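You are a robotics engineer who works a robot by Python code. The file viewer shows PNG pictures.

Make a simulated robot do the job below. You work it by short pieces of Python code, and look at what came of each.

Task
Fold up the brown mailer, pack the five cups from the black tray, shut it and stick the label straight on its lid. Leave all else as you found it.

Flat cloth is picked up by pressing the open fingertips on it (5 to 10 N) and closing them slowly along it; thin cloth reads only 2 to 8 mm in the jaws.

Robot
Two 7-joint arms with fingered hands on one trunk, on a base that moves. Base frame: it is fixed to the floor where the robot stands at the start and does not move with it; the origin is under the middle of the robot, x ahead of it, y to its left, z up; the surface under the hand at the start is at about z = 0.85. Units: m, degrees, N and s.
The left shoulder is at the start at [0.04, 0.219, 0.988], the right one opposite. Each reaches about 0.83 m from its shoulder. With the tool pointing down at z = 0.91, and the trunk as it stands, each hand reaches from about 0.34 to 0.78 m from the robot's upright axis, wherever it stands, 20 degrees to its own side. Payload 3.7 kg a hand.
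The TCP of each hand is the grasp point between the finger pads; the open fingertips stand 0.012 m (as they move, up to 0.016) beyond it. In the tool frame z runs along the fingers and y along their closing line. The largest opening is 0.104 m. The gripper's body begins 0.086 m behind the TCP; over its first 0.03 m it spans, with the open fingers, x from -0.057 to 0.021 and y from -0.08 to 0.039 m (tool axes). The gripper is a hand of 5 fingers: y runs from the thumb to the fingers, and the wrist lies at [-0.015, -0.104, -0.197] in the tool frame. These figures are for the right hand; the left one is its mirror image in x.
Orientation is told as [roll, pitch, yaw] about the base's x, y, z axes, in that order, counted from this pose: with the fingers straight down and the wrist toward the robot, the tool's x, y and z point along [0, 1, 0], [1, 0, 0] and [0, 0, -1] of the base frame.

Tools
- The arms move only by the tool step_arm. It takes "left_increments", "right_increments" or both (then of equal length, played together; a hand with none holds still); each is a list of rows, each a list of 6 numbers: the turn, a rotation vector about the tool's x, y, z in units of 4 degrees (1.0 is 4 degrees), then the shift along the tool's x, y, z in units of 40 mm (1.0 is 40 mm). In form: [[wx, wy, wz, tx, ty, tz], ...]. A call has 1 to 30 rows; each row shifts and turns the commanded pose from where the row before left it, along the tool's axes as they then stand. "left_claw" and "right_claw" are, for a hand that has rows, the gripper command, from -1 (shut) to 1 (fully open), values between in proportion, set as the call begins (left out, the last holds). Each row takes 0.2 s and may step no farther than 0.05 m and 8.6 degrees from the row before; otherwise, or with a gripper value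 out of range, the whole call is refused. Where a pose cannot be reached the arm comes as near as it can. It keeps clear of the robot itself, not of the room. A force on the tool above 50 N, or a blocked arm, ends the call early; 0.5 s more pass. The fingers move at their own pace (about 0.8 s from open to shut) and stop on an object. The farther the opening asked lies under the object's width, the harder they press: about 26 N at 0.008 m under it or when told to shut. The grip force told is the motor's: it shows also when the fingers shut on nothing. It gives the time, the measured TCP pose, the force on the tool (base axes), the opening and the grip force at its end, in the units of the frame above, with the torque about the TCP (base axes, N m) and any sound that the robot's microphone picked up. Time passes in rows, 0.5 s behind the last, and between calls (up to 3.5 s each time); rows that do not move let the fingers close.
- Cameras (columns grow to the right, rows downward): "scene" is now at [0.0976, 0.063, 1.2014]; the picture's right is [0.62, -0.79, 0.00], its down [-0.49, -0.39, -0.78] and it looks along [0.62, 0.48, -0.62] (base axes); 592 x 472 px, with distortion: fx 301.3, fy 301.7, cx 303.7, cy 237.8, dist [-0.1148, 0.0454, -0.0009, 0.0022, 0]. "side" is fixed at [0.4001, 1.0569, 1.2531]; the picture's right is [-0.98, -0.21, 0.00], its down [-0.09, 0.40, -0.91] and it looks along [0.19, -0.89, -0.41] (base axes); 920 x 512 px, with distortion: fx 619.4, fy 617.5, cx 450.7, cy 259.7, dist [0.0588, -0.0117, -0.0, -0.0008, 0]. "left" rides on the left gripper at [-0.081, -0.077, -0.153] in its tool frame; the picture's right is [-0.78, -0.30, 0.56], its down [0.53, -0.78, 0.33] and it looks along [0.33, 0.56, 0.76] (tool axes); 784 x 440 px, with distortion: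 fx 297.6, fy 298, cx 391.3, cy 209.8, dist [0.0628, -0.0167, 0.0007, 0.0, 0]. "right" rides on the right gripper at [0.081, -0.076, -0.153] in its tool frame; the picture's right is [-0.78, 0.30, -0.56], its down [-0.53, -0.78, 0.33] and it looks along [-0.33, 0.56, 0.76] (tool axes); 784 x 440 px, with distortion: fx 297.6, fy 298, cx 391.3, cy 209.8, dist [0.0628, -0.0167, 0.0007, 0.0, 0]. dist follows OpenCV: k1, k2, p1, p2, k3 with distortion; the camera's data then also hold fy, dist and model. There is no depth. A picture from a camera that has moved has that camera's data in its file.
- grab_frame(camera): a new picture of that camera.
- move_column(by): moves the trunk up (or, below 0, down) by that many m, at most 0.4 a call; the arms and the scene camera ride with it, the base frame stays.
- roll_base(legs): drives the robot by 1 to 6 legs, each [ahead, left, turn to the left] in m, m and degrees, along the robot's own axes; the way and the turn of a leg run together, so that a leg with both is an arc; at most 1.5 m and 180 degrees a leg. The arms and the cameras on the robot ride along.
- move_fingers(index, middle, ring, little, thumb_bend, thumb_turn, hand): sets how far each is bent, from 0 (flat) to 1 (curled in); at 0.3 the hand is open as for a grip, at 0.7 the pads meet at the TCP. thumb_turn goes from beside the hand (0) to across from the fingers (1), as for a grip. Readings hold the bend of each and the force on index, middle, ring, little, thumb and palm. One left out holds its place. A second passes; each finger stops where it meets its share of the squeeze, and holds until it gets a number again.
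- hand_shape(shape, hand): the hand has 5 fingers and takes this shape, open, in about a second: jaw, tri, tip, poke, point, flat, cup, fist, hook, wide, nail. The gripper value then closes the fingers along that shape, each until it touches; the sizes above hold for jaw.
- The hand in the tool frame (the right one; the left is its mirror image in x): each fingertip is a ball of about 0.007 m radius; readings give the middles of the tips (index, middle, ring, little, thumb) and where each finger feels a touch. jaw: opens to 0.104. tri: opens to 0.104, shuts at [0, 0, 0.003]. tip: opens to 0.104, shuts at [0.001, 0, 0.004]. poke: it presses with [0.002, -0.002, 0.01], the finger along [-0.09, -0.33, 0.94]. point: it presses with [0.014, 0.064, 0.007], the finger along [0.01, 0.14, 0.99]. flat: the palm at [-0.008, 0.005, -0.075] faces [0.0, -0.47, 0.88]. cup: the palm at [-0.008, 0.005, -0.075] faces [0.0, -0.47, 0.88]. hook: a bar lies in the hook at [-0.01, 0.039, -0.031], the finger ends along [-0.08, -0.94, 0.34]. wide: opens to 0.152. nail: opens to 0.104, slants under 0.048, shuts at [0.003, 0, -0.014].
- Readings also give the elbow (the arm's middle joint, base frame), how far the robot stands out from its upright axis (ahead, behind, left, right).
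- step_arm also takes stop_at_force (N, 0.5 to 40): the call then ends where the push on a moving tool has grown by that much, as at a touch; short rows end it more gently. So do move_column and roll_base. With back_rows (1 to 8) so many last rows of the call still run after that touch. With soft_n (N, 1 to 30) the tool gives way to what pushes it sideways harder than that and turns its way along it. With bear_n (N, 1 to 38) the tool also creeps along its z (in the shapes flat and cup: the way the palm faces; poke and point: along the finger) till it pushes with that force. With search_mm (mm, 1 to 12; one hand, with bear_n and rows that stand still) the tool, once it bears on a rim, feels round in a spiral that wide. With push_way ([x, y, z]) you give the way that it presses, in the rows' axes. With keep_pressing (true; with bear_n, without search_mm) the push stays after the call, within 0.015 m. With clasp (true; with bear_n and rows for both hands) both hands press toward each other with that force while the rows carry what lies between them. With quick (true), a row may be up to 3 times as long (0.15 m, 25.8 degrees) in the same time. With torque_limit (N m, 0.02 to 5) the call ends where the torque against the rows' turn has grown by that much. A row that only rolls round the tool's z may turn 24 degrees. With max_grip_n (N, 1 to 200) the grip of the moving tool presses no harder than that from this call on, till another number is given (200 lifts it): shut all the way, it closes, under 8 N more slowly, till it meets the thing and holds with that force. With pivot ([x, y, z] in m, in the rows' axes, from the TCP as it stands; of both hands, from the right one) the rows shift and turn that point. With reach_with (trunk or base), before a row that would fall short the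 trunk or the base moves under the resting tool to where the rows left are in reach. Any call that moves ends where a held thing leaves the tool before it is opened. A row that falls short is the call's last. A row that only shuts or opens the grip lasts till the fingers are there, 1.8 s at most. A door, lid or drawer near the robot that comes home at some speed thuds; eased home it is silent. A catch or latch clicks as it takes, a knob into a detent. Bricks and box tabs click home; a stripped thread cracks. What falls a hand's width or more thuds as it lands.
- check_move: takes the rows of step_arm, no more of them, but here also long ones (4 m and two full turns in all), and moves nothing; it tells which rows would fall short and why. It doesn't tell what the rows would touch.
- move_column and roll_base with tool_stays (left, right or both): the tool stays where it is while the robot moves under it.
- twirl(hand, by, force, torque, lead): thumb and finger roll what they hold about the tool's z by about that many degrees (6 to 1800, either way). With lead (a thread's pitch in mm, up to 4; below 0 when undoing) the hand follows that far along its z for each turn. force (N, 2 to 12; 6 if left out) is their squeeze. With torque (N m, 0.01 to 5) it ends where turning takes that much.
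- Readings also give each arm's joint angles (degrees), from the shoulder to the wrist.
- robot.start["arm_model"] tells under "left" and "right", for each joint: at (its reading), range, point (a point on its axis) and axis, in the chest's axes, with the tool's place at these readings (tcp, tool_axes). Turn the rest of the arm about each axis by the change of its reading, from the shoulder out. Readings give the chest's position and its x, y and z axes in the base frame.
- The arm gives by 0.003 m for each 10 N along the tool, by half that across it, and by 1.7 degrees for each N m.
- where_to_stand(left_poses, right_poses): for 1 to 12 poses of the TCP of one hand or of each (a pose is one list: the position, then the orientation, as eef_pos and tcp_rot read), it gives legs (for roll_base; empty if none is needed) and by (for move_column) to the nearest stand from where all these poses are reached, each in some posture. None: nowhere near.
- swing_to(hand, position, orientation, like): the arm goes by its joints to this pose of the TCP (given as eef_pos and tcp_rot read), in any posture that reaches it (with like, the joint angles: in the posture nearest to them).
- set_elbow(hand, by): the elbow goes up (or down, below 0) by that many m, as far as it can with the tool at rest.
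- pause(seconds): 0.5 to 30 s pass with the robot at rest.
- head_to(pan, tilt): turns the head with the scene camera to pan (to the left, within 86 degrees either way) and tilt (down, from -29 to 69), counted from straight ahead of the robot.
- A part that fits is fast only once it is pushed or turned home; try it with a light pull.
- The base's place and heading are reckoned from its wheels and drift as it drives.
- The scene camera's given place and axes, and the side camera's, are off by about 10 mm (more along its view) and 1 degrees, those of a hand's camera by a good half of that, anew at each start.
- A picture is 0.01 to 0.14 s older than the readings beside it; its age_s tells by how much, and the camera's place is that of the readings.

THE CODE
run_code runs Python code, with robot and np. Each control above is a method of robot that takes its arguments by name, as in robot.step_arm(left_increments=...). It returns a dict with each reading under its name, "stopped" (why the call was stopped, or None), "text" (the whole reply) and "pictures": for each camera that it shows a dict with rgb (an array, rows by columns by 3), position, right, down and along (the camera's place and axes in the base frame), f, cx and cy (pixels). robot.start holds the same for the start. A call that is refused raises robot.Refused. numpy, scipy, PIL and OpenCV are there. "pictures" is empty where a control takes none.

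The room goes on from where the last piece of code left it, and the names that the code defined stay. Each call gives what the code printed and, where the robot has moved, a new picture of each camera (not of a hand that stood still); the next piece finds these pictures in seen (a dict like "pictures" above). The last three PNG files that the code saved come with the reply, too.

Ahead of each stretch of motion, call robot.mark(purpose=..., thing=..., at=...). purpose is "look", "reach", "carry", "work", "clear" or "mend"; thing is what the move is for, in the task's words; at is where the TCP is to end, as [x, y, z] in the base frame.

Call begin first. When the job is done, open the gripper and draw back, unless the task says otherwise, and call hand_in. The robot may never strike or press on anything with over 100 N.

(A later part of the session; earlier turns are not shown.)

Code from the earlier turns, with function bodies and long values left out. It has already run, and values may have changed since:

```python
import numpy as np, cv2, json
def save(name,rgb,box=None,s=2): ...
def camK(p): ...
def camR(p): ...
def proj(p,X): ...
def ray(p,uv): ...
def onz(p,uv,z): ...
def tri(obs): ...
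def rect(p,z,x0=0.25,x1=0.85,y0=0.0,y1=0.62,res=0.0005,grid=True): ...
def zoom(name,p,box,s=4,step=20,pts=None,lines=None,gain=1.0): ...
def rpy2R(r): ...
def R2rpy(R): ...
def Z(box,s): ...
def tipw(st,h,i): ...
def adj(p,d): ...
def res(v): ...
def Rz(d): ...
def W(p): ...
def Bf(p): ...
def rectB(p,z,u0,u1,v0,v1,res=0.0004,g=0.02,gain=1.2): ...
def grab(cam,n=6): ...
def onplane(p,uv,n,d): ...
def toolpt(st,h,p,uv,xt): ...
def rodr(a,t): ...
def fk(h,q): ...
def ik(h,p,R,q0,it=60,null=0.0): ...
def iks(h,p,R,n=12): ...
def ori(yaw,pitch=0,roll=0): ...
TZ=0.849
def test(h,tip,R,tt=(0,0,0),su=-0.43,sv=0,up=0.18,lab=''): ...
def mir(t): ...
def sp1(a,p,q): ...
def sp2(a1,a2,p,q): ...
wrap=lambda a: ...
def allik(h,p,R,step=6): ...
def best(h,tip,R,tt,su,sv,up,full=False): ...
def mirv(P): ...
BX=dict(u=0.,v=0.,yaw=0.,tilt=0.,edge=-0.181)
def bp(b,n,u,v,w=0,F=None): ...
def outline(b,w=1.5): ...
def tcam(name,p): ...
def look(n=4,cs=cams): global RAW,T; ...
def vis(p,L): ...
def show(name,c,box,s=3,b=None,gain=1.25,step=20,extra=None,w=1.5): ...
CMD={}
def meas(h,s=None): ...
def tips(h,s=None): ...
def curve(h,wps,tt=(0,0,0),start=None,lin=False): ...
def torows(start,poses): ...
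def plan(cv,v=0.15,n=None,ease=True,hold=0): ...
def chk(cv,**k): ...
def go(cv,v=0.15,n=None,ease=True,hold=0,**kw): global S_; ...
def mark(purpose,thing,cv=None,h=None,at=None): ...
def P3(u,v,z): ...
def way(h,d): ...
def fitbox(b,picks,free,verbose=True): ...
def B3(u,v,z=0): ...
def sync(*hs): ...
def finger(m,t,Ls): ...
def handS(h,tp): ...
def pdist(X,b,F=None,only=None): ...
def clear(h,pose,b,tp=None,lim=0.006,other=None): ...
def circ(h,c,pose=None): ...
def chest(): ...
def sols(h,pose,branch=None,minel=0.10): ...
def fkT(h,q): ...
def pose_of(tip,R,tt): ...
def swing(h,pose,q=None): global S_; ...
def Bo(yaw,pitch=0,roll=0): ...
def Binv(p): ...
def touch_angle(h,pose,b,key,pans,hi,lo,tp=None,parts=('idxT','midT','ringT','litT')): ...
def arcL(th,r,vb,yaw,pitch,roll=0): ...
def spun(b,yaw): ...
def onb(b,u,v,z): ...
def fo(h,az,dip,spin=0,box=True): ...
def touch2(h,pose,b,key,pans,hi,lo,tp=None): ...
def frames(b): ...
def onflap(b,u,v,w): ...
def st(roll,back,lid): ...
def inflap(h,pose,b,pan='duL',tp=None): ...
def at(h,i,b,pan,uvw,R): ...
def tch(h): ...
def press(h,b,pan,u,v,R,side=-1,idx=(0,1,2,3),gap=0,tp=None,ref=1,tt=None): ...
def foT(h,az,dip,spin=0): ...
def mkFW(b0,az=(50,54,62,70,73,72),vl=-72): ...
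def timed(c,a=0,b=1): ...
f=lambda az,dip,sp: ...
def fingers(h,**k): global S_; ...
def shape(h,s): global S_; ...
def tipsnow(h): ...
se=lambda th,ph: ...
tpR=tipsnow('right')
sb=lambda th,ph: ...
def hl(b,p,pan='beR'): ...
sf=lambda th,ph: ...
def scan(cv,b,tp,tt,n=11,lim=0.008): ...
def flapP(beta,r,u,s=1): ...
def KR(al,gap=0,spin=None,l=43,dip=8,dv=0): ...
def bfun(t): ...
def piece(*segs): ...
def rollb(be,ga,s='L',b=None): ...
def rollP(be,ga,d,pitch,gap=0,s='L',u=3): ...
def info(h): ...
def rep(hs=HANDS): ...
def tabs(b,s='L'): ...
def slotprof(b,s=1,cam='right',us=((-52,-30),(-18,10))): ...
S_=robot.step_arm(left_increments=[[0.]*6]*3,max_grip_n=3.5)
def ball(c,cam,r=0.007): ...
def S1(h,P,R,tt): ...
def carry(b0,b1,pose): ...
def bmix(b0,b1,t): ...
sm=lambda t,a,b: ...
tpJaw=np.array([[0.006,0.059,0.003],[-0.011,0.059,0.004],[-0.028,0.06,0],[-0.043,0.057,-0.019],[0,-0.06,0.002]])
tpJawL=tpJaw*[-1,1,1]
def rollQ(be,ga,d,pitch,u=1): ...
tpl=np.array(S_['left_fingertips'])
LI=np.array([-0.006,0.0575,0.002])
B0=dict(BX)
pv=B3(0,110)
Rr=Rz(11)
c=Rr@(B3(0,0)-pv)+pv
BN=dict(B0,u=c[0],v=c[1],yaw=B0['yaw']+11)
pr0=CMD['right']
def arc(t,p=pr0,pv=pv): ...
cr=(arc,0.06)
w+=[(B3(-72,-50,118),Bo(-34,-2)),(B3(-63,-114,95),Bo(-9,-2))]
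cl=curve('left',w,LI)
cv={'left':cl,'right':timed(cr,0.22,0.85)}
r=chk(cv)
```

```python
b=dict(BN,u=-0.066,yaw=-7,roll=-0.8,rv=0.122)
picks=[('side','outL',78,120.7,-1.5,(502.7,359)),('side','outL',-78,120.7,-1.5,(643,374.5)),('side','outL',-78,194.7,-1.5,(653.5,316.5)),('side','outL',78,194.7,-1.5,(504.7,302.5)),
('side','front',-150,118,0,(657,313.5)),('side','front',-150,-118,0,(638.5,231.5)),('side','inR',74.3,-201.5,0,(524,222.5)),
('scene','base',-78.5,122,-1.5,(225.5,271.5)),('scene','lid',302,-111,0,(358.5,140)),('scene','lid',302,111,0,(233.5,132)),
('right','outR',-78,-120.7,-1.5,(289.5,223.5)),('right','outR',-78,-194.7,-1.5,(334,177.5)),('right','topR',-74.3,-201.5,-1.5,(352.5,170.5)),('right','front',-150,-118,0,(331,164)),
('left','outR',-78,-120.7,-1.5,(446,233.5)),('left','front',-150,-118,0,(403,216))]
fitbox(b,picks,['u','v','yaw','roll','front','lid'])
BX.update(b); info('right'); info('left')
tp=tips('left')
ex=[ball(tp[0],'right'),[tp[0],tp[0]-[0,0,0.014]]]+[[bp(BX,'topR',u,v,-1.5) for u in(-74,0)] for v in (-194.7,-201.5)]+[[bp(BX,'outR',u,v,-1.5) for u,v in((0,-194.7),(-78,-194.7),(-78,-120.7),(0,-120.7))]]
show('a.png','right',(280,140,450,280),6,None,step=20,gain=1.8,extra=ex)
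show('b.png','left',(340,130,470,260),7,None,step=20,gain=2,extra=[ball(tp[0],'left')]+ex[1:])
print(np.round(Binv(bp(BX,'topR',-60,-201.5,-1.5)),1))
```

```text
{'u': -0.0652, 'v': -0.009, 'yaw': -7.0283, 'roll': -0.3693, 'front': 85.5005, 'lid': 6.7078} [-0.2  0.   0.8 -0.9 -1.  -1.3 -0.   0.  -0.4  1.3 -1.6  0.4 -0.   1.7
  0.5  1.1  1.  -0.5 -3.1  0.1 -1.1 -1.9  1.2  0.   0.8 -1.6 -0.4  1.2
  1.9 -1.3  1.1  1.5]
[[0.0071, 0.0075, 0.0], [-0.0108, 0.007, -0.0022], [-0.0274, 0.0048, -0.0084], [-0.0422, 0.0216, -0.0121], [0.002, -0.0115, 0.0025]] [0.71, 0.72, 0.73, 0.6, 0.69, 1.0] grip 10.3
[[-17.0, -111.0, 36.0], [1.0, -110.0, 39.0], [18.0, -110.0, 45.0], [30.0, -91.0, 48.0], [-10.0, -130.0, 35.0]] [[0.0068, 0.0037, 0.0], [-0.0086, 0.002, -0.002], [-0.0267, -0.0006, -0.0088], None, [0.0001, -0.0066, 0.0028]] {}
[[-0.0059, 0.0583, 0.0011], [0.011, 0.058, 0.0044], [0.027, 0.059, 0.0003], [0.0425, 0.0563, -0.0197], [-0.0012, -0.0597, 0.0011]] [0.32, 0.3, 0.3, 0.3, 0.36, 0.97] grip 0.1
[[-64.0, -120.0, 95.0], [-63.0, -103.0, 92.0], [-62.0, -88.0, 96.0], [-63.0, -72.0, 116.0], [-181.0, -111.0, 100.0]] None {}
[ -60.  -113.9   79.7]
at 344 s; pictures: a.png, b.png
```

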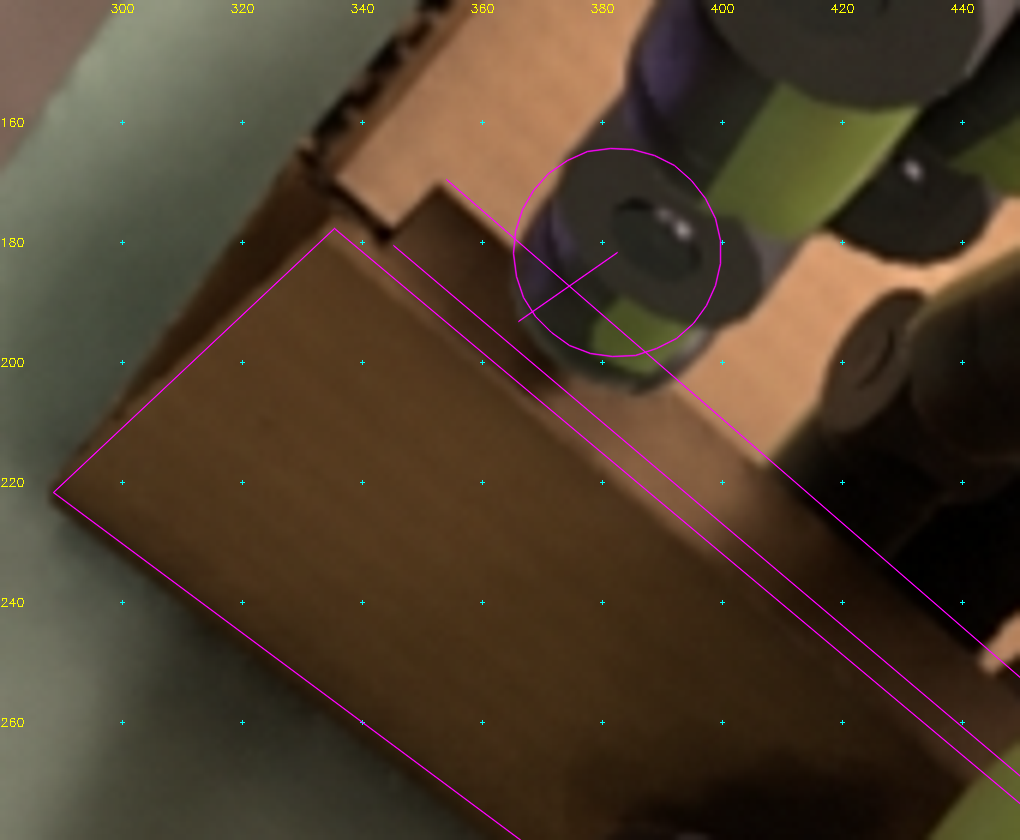

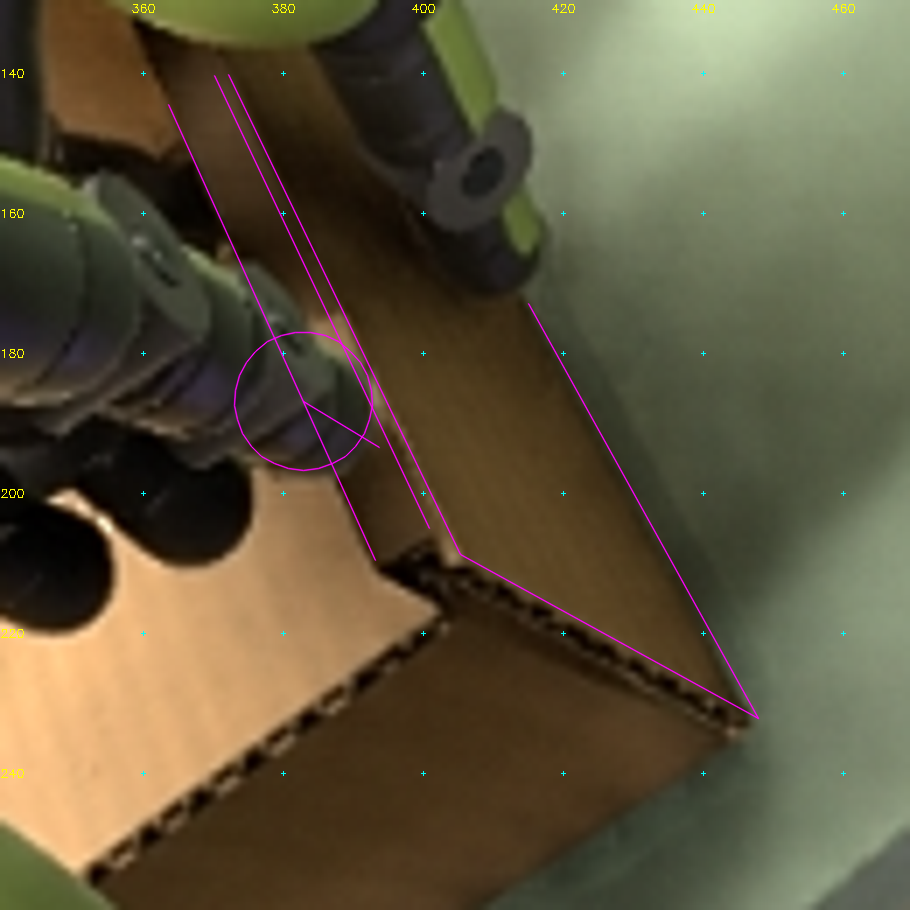

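```python
BX.update(roll=0,rv=-0.198)
p,R=CMD['right']; cv={'right':curve('right',[(p-[0,0,0.003],R)])}; mark('work','tabs of the right side wall',cv)
go(cv,n=1,max_grip_n=4.5)
R=CMD['left'][1]
cv={'left':curve('left',[(B3(-61,-113.3,89),R),(B3(-61,-113,80),R),(B3(-62,-112.5,66),R)],LI)}; mark('work','tabs of the right side wall',cv)
go(cv,n=9,hold=2,max_grip_n=200); info('left'); info('right')
look(4); tp=tips('left')
ex=[ball(tp[0],'right')]+[[bp(BX,'topR',u,v,-1.5) for u in(-74,0)] for v in (-194.7,-201.5)]+[[bp(BX,'outR',u,v,-1.5) for u,v in((0,-194.7),(-78,-194.7),(-78,-120.7),(0,-120.7))]]
show('a.png','right',(280,140,450,280),6,None,step=20,gain=1.8,extra=ex)
show('b.png','side',(480,170,700,390),4,None,step=20,gain=1.6)
```

```text
t 344.9 stopped: None {}
  left tcp [-199.8 -105.3   98.5] err [-1.3  0.3 -0.5] 0.3deg F [ 0.1 -0.7 -0.3] ff [0.0, 0.1, 0.0, 0.0, 0.1, 0.0] open 0.0933 q [83, 6, -85, 115, 51, -101, 93] elb z 0.27
  right tcp [ -90.8 -123.2   33.2] err [-1.7  0.1 -0.8] 0.2deg F [-1.5  0.3 -0.9] ff [4.0, 1.4, 2.0, 0.1, 7.1, 0.0] open 0.007 q [50, 26, -38, 90, 76, -92, -45] elb z 0.13
  extra {'heard': 'click, click'}
t 347.7 stopped: None {'heard': 'click, click'}
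  left tcp [-194.7 -100.    83.4] err [ 1.4 -2.3 13.4] 3.6deg F [-3.1  1.8 26.2] ff [25.5, 0.0, 0.0, 0.0, 0.1, 0.1] open 0.0939 q [81, 8, -88, 118, 44, -99, 95] elb z 0.26
  right tcp [ -90.9 -123.7   33.7] err [-1.8 -0.4 -0.3] 0.2deg F [ 0.5 -1.7 -3.2] ff [2.4, 1.4, 1.7, 0.0, 7.4, 0.0] open 0.0081 q [50, 26, -38, 89, 76, -92, -46] elb z 0.13
  >> heard: click, click
[[-0.0055, 0.0563, 0.0024], [0.011, 0.058, 0.0044], [0.027, 0.059, 0.0003], [0.0425, 0.0563, -0.0197], [-0.0012, -0.0597, 0.0011]] [0.32, 0.3, 0.3, 0.3, 0.36, 0.97] grip 0.1
[[-61.0, -114.0, 83.0], [-59.0, -97.0, 80.0], [-57.0, -81.0, 84.0], [-60.0, -66.0, 104.0], [-177.0, -105.0, 81.0]] [[-0.009, 0.0619, 0.0079], None, None, None, None] {'heard': 'click, click'}
[[0.0071, 0.0075, 0.0], [-0.0102, 0.0062, -0.0036], [-0.0267, 0.0034, -0.0078], [-0.0422, 0.0216, -0.0121], [0.0004, -0.013, 0.0034]] [0.71, 0.72, 0.73, 0.6, 0.68, 1.0] grip 6.4
[[-19.0, -110.0, 33.0], [-2.0, -109.0, 37.0], [15.0, -110.0, 41.0], [28.0, -90.0, 45.0], [-10.0, -130.0, 31.0]] [[0.0075, 0.003, -0.0003], [-0.0086, -0.0004, -0.003], [-0.0266, -0.0026, -0.0082], None, [-0.0011, -0.0084, 0.002]] {'heard': 'click, click'}
at 350 s; pictures: scene, left, side, a.png, b.png
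```

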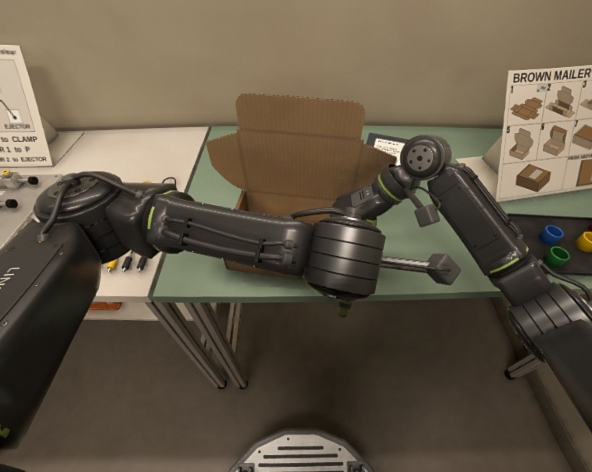

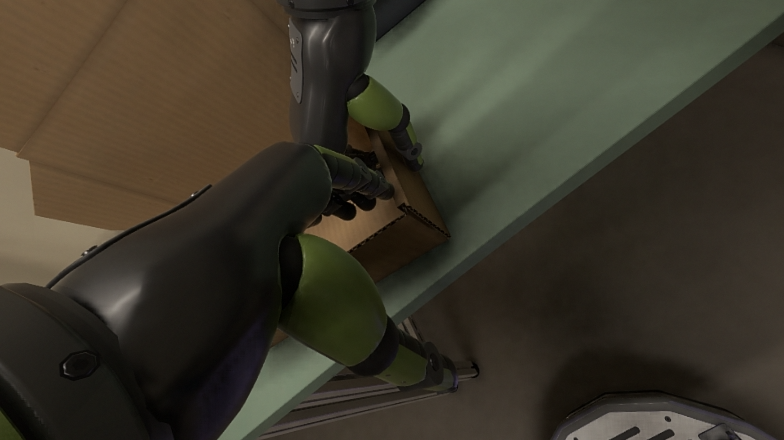

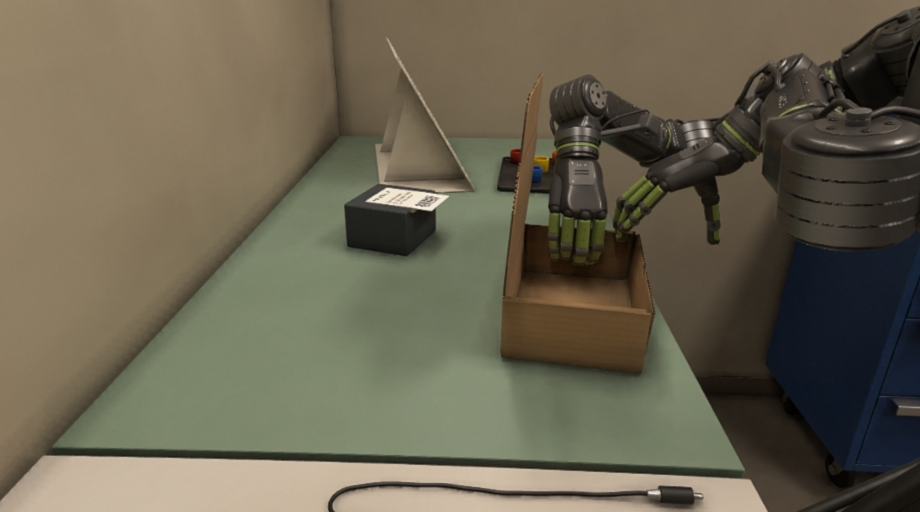

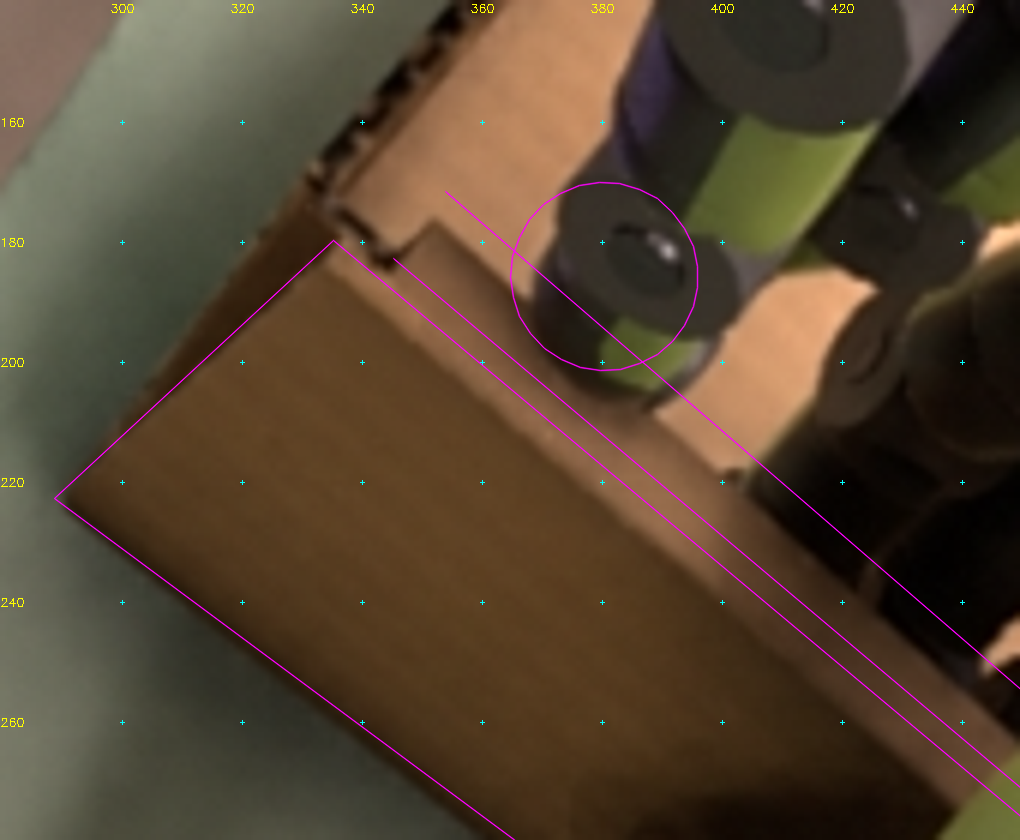

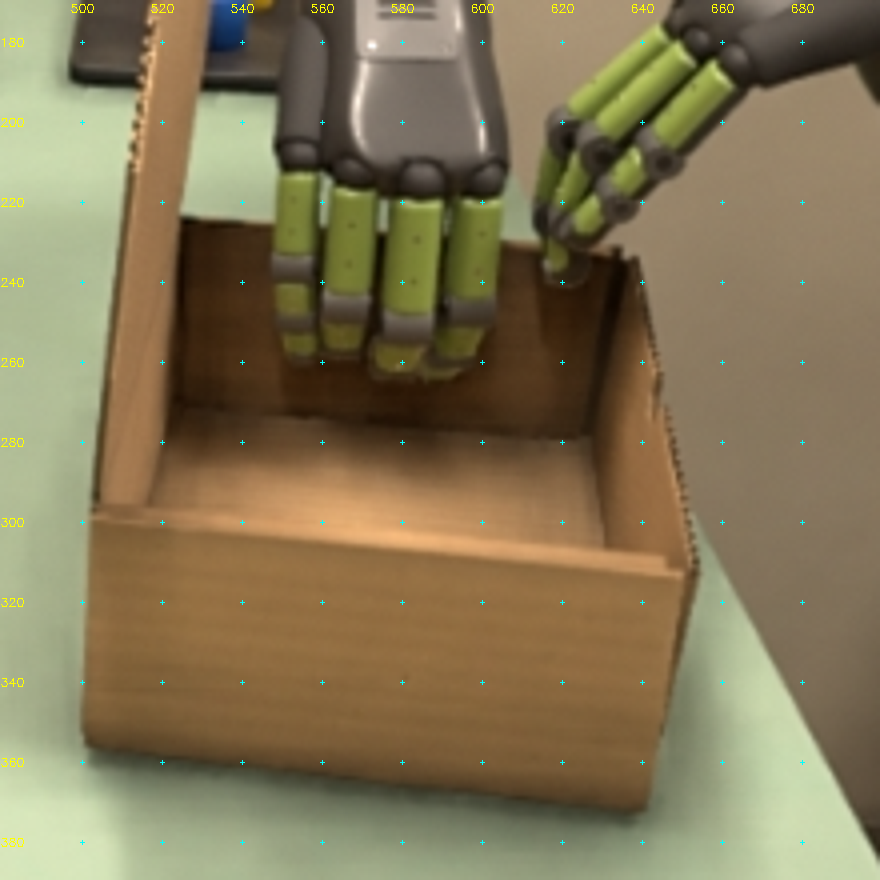

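```python
BX.update(topR=90,inR=90)
robot.mark(purpose='look',thing='cups on the black tray',at=[round(float(x),4) for x in W(CMD['right'][0])])
S_=robot.head_to(pan=-22,tilt=46); rep()
look(6,['scene','side'])
show('a.png','scene',(380,170,592,330),5.5,None,step=10,gain=1.2)
show('b.png','side',(490,135,590,200),10,None,step=10,gain=1.3)
```

```text
t 351.2 stopped: None {}
  left tcp [-194.3 -100.1   83.5] err [ 1.8 -2.4 13.5] 3.5deg F [-2.4  3.  24.5] ff [25.3, 0.0, 0.1, 0.1, 0.0, 0.1] open 0.0939 q [81, 8, -88, 117, 44, -99, 95] elb z 0.25
  right tcp [ -90.8 -123.6   33.8] err [-1.6 -0.3 -0.2] 0.2deg F [ 0.4 -1.7 -2.5] ff [2.3, 1.4, 1.8, 0.2, 7.2, 0.1] open 0.0081 q [50, 26, -38, 89, 76, -92, -46] elb z 0.13
at 353 s; pictures: scene, side, a.png, b.png
```

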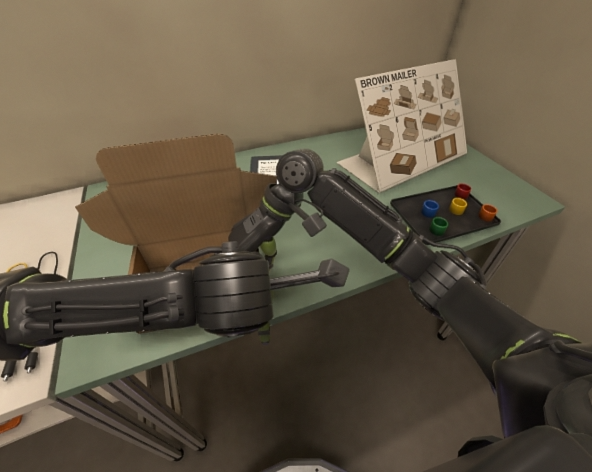

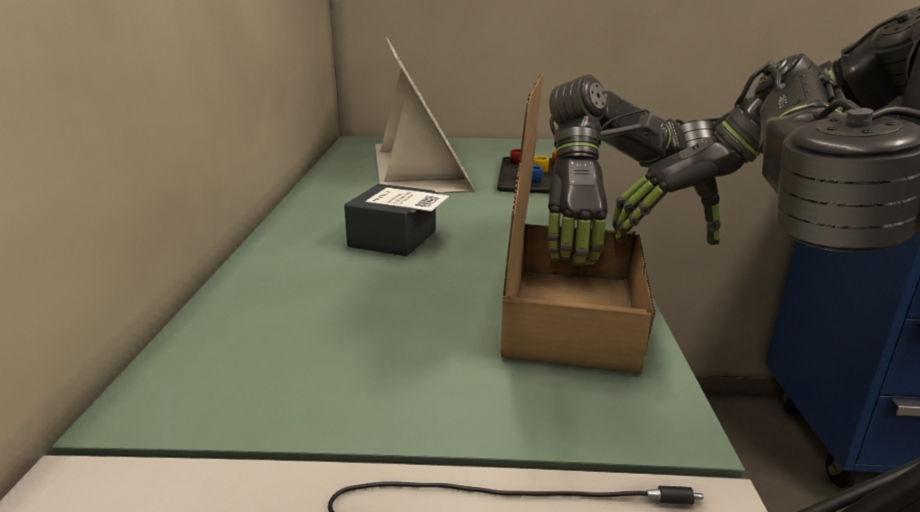

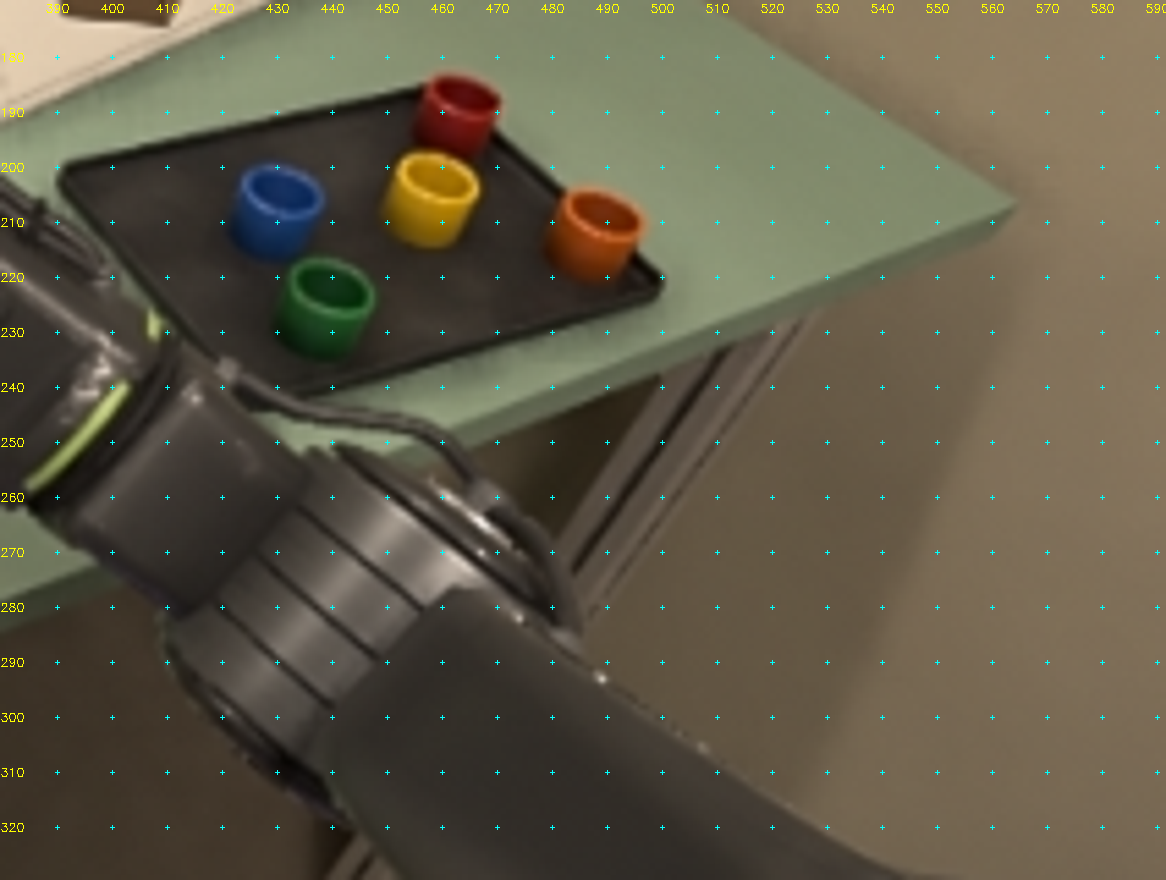

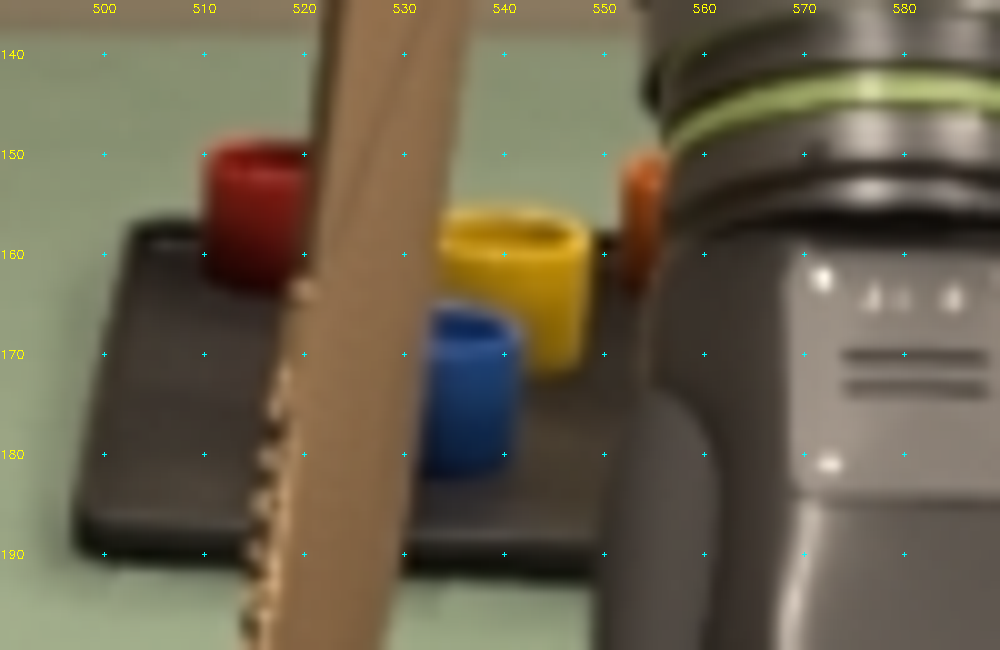

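```python
sc={'blue':(430.8,204.6),'green':(439.6,221.6),'yellow':(459.2,202.0),'red':(463.6,187.2),'orange':(488.9,208.4)}
sd={'blue':(533.2,167.4),'green':None,'yellow':(540.3,157.7),'red':(517.7,150.6),'orange':(560,151.7)}
CUP={}
for k in sc:
    o=''
    if sd[k]: X,e=tri([(T['scene'],np.array(sc[k])),(T['side'],np.array(sd[k]))]); o=(np.round((X-[0,0,TZ])*1e3,1),e)
    P=onz(T['scene'],np.array([sc[k]]),TZ+0.034)[0]; CUP[k]=P
    print(k,np.round((P-[0,0,TZ])*1e3,1),o)
for uv in((389.5,200),(460,184.5),(500.5,220.5),(426,243)): print('tray',np.round((onz(T['scene'],np.array([uv]),TZ+0.008)[0]-[0,0,TZ])*1e3))
def cyl(c,r=0.018,h=0.03):
    th=np.linspace(0,2*np.pi,25); ring=np.c_[r*np.cos(th),r*np.sin(th),0*th]; return [c+ring,c+ring-[0,0,h]]
show('a.png','scene',(410,175,510,245),11,None,step=10,gain=1.2,extra=sum([cyl(c) for c in CUP.values()],[]))
show('b.png','side',(490,135,590,200),10,None,step=10,gain=1.3,extra=sum([cyl(c) for c in CUP.values()],[]))
for uv in((377.5,192),(467,153),(338,162),(355,65),(457,59.5)): print('card',np.round((onz(T['scene'],np.array([uv]),TZ)[0]-[0,0,TZ])*1e3))
```

```text
blue [ -51.3 -586.7   34. ] (array([ -49.5, -589. ,   32. ]), [array([-0., -0.]), array([0., 0.])])
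green [-111.1 -563.9   34. ] 
yellow [ -70.7 -665.7   34. ] (array([ -70. , -667. ,   32.6]), [array([-0. ,  0.1]), array([-0.1, -0.1])])
red [ -24.5 -726.4   34. ] (array([ -22.2, -729.7,   31.7]), [array([ 0. , -0.1]), array([0. , 0.1])])
orange [-120.4 -721.8   34. ] (array([-119.5, -723.9,   32.1]), [array([-0. ,  0.1]), array([-0.1, -0.1])])
tray [  30. -522.    8.]
tray [  14. -763.    8.]
tray [-150. -749.    8.]
tray [-138. -510.    8.]
card [  81. -518.    0.]
card [ 159. -940.    0.]
card [ 264. -488.    0.]
card [ 1214. -1100.     0.]
card [ 1142. -1841.     0.]
at 353 s; pictures: a.png, b.png
```

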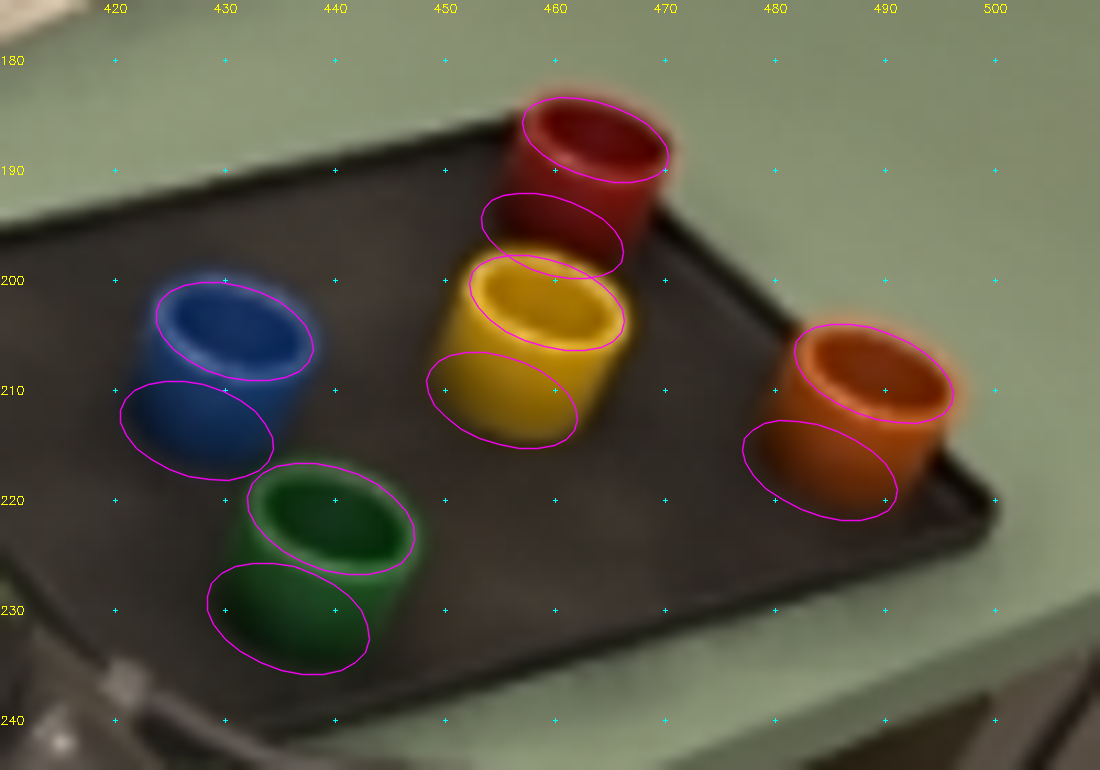

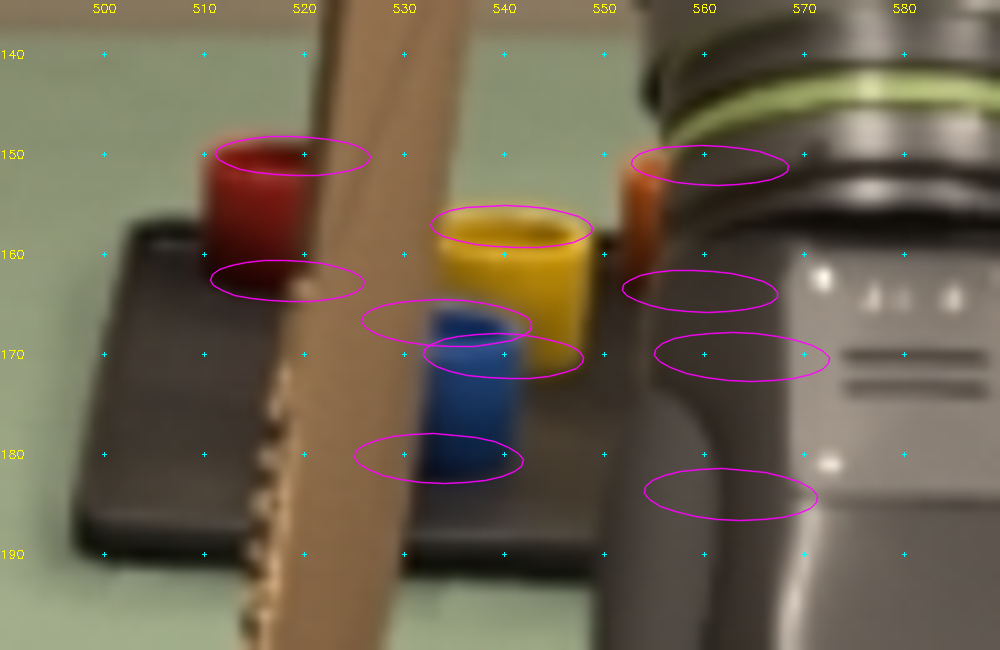

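```python
CUP={'green':(-109.5,-566),'blue':(-49.5,-589),'yellow':(-69.5,-667.5),'orange':(-119,-724),'red':(-22.5,-729.5)}
def tpT(w): return np.array([[0.006,w/2+0.007,0.004],[-0.011,w/2+0.007,0.004],tpR[2],tpR[3],[0,-w/2-0.008,0.003]])
def tilt(az,pitch,roll): return Rz(az)@ori(0,pitch,roll)
print(np.round(tilt(0,0,20),2))
for az,pt,ro in((0,0,0),(0,12,0),(0,12,-15),(0,12,15),(-25,12,-15),(-45,15,-15),(30,12,0)):
    R=tilt(az+BX['yaw'],pt,ro); rows=[]
    for u in range(40,-41,-8):
        rows.append('%4d '%u+''.join('o' if not [k for k,x in clear('right',(B3(u,v,21),R),BX,tpT(0.05),0.004).items() if 'base' not in k and 'table' not in k] else '.' for v in range(96,-97,-8)))
    print(az,pt,ro,clear('right',(B3(0,0,21),R),BX,tpT(0.05),0.008)); print('\n'.join(rows))
for k,(u,v) in CUP.items():
    print(k,[(az,S1('right',P3(u,v,21) if False else np.array([u*1e-3,v*1e-3,TZ+0.021]),tilt(az,12,-15),np.zeros(3))) for az in(-15,-35,-50)])
```

```text
[[ 0.    1.    0.  ]
 [ 0.94  0.    0.34]
 [ 0.34  0.   -0.94]]
0 0 0 {'idxT/base': 7, 'midT/base': 7, 'thbT/base': 7}
  40 .........................
  32 .........................
  24 .........................
  16 .........................
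   8 .oooooooooooooooooo......
   0 .oooooooooooooooooo......
  -8 .oooooooooooooooooo......
 -16 .oooooooooooooooooo......
 -24 .........................
 -32 .........................
 -40 .........................
0 12 0 {'thbT/base': 0, 'thbT/table': 3}
  40 .........................
  32 .........................
  24 .........................
  16 .oooooooooooooooooo......
   8 .oooooooooooooooooo......
   0 .oooooooooooooooooo......
  -8 .oooooooooooooooooo......
 -16 .........................
 -24 .........................
 -32 .........................
 -40 .........................
0 12 -15 {'thbT/base': 0, 'thbT/table': 3}
  40 .........................
  32 .........................
  24 .........................
  16 ...oooooooooooooooooo....
   8 ...oooooooooooooooooo....
   0 ...oooooooooooooooooo....
  -8 ...oooooooooooooooooo....
 -16 .........................
 -24 .........................
 -32 .........................
 -40 .........................
0 12 15 {'thbT/base': 0, 'thbT/table': 3}
  40 .........................
  32 .........................
  24 .........................
  16 .oooooooooooooooo........
   8 .oooooooooooooooo........
   0 .oooooooooooooooo........
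  -8 .oooooooooooooooo........
 -16 .........................
 -24 .........................
 -32 .........................
 -40 .........................
-25 12 -15 {'thbT/base': 0, 'thbT/table': 3}
  40 .........................
  32 .........................
  24 .........................
  16 ......ooooooooooooooo....
   8 ......ooooooooooooooo....
   0 ......ooooooooooooooo....
  -8 ......ooooooooooooooo....
 -16 ......ooooooooooooooo....
 -24 .........................
 -32 .........................
 -40 .........................
-45 15 -15 {'thbT/base': -1, 'thbT/table': 2}
  40 .........................
  32 .........................
  24 .........................
  16 .......oooooooooooooo....
   8 .......oooooooooooooo....
   0 .......oooooooooooooo....
  -8 .......oooooooooooooo....
 -16 .......oooooooooooooo....
 -24 .......oooooooooooooo....
 -32 .......oooooooooooooo....
 -40 .........................
30 12 0 {'thbT/base': 0, 'thbT/table': 3}
  40 .........................
  32 .........................
  24 .........................
  16 ....ooooooooooooooo......
   8 ....ooooooooooooooo......
   0 ....ooooooooooooooo......
  -8 ....ooooooooooooooo......
 -16 .........................
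 -24 .........................
 -32 .........................
 -40 .........................
green [(-15, [(39, [87, 89, -108, 105, 30, -43, 58])]), (-35, [(39, [87, 81, -108, 105, 29, -65, 76])]), (-50, [(37, [88, 75, -108, 101, 33, -78, 86])])]
blue [(-15, [(55, [73, 80, -90, 89, 38, -40, 48])]), (-35, [(54, [74, 73, -90, 89, 32, -61, 67])]), (-50, [(43, [84, 66, -102, 84, 36, -72, 79])])]
yellow [(-15, [(66, [36, 81, -48, 78, 51, -34, 24])]), (-35, [(64, [63, 78, -78, 80, 36, -50, 56])]), (-50, [(52, [74, 72, -90, 77, 35, -63, 69])])]
orange [(-15, [(66, [0, 63, 18, 74, 52, -47, -12])]), (-35, [(65, [14, 81, -24, 79, 39, -45, 44])]), (-50, [(59, [67, 81, -84, 77, 36, -56, 65])])]
red [(-15, [(46, [77, 69, -96, 48, 89, -23, -7])]), (-35, [(49, [78, 66, -96, 51, 53, -37, 40])]), (-50, [(44, [82, 60, -102, 46, 49, -48, 56])])]
at 353 s; pictures: none, as the robot has not moved
```

```python
def Tp(u,v,z): return np.array([u*1e-3,v*1e-3,TZ+z*1e-3])
robot.mark(purpose='clear',thing='right side wall of the mailer',at=[round(float(x),4) for x in W(CMD['right'][0])])
shape('right','jaw')
Rl=CMD['left'][1]
cl=curve('left',[(B3(-66,-111,112)-Rl@LI,Rl),(Tp(-235,60,150),ori(-22,8)),(Tp(-235,250,150),ori(-22,22))])
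Rr=CMD['right'][1]; p0=CMD['right'][0]
cr=curve('right',[(p0+[-0.004,0,0.045],Rr),(B3(-26,-128,116),Bo(88,0)),(Tp(-135,-330,135),ori(35,4,-6)),(Tp(-111,-563,72),tilt(-22,5,-15))])
cv={'left':timed(cl,0,0.8),'right':timed(cr,0.05,1)}
scan(cv,BX,{'right':tpJaw,'left':tpJawL},{'right':np.zeros(3),'left':np.zeros(3)},n=15,lim=0.006)
chk(cv,v=0.2)
```

```text
t 353.9 stopped: None {}
  right tcp [ -90.7 -122.4   34.6] err [-1.6  0.9  0.6] 0.4deg F [-0.7 -0.1  0.9] ff [0.0, 0.0, 0.0, 0.1, 0.1, 0.1] open 0.0984 q [50, 26, -38, 89, 76, -92, -45] elb z 0.13
[[0.0071, 0.0576, 0.0033], [-0.0119, 0.0533, 0.0053], [-0.0276, 0.0528, 0.002], [-0.0432, 0.0521, -0.0167], [0.0005, -0.058, 0.0019]] [0.31, 0.33, 0.35, 0.37, 0.32, 0.97]
0.00 l [-119, -104, 70] {'idx/feR': 2, 'idxT/feR': -4, 'idx/outR': 1, 'idxT/outR': -2, 'idx/topR': -2, 'idxT/topR': -8, 'idx/inR': -2, 'idxT/inR': -9, 'mid/hand': -3, 'ring/hand': 4, 'ringT/hand': 5} 28 r [-10, -116, 34] {'idx/hand': 1, 'palm/hand': -3} 55
0.07 l [-120, -104, 81] {'idxT/feR': -3, 'idxT/outR': -1, 'idxT/topR': -8, 'idxT/inR': -8, 'mid/hand': -3, 'midT/hand': 6, 'ring/hand': 3, 'ringT/hand': 3} 28 r [-10, -116, 35] {'idx/hand': 2, 'palm/hand': -3} 55
0.14 l [-122, -103, 108] {'mid/hand': -1, 'midT/hand': 0, 'ring/hand': 5, 'ringT/hand': 5} 27 r [-10, -116, 48] {'idx/hand': 3, 'palm/hand': -1} 54
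0.21 l [-128, -95, 125] {'mid/hand': 3} 24 r [-13, -117, 76] {'idx/hand': 5, 'palm/hand': 3} 53
0.29 l [-145, -58, 138] {} 14 r [-25, -126, 115] {} 46
0.36 l [-166, 1, 148] {} 1 r [-32, -155, 124] {} 37
0.43 l [-178, 59, 150] {} None r [-35, -211, 131] {} 29
0.50 l [-185, 110, 150] {} None r [-34, -281, 134] {} 24
0.57 l [-190, 157, 150] {} None r [-28, -343, 135] {} 23
0.64 l [-195, 196, 150] {} None r [-19, -399, 128] {} 23
0.71 l [-199, 223, 150] {} None r [-9, -449, 115] {} 26
0.79 l [-200, 236, 150] {} None r [2, -492, 100] {} 30
0.86 l [-200, 236, 150] {} None r [12, -526, 86] {} 34
0.93 l [-200, 236, 150] {} None r [19, -548, 76] {} 38
1.00 l [-200, 236, 150] {} None r [22, -555, 72] {} 39
rows 30 left hand would fall short: row 12, 13, 14, 15, 16, 17, 18, 19, 20, 21, 23 (row 12: joint 4 at its end (1 is at the shoulder); short by 0.007 m and 1.0 degrees; the last pose is in reach with the trunk moved by -0.15 m; with reach_with the robot looks for a place from which the rows are in reach)
left fingertips at the last pose, as now bent (base frame): [[0.242, 0.536, 1.018], [0.248, 0.552, 1.017], [0.25, 0.568, 1.021], [0.245, 0.585, 1.038], [0.137, 0.565, 0.976]]
right fingertips at the last pose, as now bent (base frame): [[0.492, -0.239, 0.921], [0.493, -0.256, 0.926], [0.489, -0.27, 0.934], [0.48, -0.279, 0.955], [0.38, -0.22, 0.915]]
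at 356 s; pictures: scene, right, side
```

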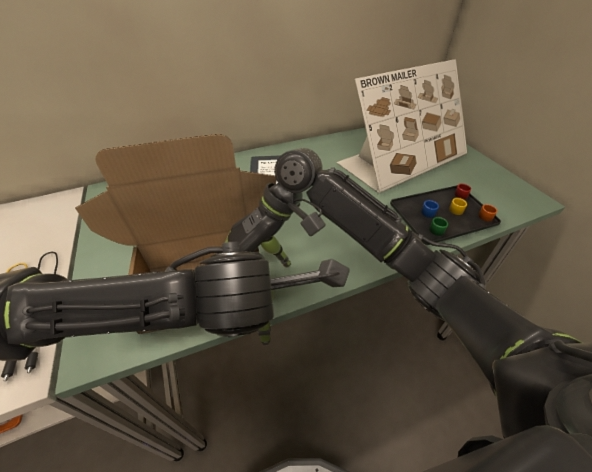

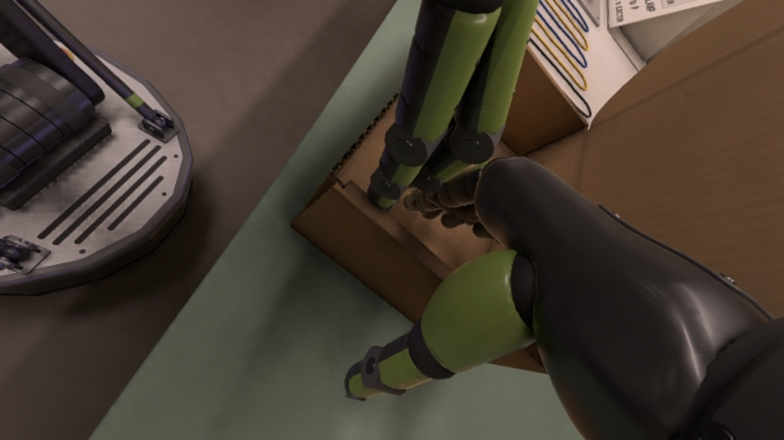

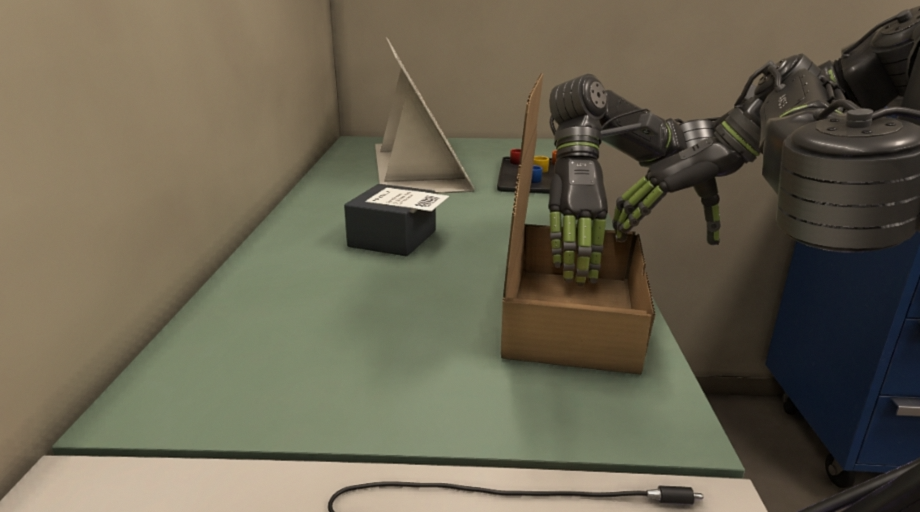

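```python
cl=curve('left',[(B3(-67,-111,112)-Rl@LI,Rl),(Tp(-172,30,140),ori(-34,0)),(Tp(-140,330,150),ori(-38,10))])
cv={'left':timed(cl,0,0.85),'right':timed(cr,0.07,1)}
scan(cv,BX,{'right':tpJaw,'left':tpJawL},{'right':np.zeros(3),'left':np.zeros(3)},n=10,lim=0.004)
r=chk(cv,v=0.22)
if 'every row is in reach' in r['text']:
    mark('reach','green cup',cv,h='right')
    go(cv,v=0.22,right_claw=1,max_grip_n=200)
    if S_['stopped']: print('STOP')
```

```text
0.00 l [-119, -104, 70] {'idx/feR': 2, 'idxT/feR': -4, 'idx/outR': 1, 'idxT/outR': -2, 'idx/topR': -2, 'idxT/topR': -8, 'idx/inR': -2, 'idxT/inR': -9, 'mid/hand': -3} 28 r [-10, -116, 34] {'idx/hand': 1, 'palm/hand': -3} 55
0.11 l [-123, -104, 97] {'mid/hand': 0, 'midT/hand': 2} 27 r [-10, -116, 37] {'palm/hand': 0} 55
0.22 l [-122, -85, 126] {'mid/hand': -3, 'midT/hand': 0, 'ring/hand': 3, 'ringT/hand': 3} 24 r [-13, -117, 72] {'idx/hand': -1, 'palm/hand': -3} 53
0.33 l [-112, 11, 139] {} 16 r [-29, -136, 119] {} 42
0.44 l [-109, 103, 144] {} 14 r [-35, -215, 131] {} 28
0.56 l [-109, 194, 148] {} 18 r [-30, -323, 135] {} 23
0.67 l [-111, 269, 150] {} 26 r [-17, -411, 125] {} 24
0.78 l [-115, 317, 150] {} 33 r [0, -485, 103] {} 29
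0.89 l [-116, 327, 150] {} 34 r [15, -536, 81] {} 36
1.00 l [-116, 327, 150] {} 34 r [22, -555, 72] {} 39
rows 31 every row is in reach
left fingertips at the last pose, as now bent (base frame): [[0.319, 0.613, 1.006], [0.329, 0.628, 1.005], [0.337, 0.642, 1.009], [0.34, 0.659, 1.027], [0.222, 0.675, 0.987]]
right fingertips at the last pose, as now bent (base frame): [[0.491, -0.238, 0.921], [0.492, -0.255, 0.926], [0.488, -0.27, 0.934], [0.48, -0.278, 0.955], [0.379, -0.22, 0.915]]
  extra {'stopped in row 2 (right hand)': 'the held thing left the tool; the commanded pose is now the measured one'}
t 359.1 stopped: stopped in row 2 (right hand): the held thing left the tool; the commanded pose is now the measured one {}
  left tcp [-190.7  -99.1   85.8] err [ 0.1 -0.   1.5] 0.5deg F [ 0.8 -0.2  5. ] ff [5.3, 0.1, 0.1, 0.1, 0.1, 0.0] open 0.0939 q [82, 8, -88, 118, 43, -99, 95] elb z 0.25
  right tcp [ -89.4 -123.6   33.4] err [0. 0. 0.] 0.0deg F [-0.4 -0.4  1.2] ff [0.1, 0.1, 0.1, 0.1, 0.0, 0.0] open 0.0977 q [50, 26, -38, 90, 76, -92, -45] elb z 0.13
STOP
at 359 s; pictures: scene, side
```

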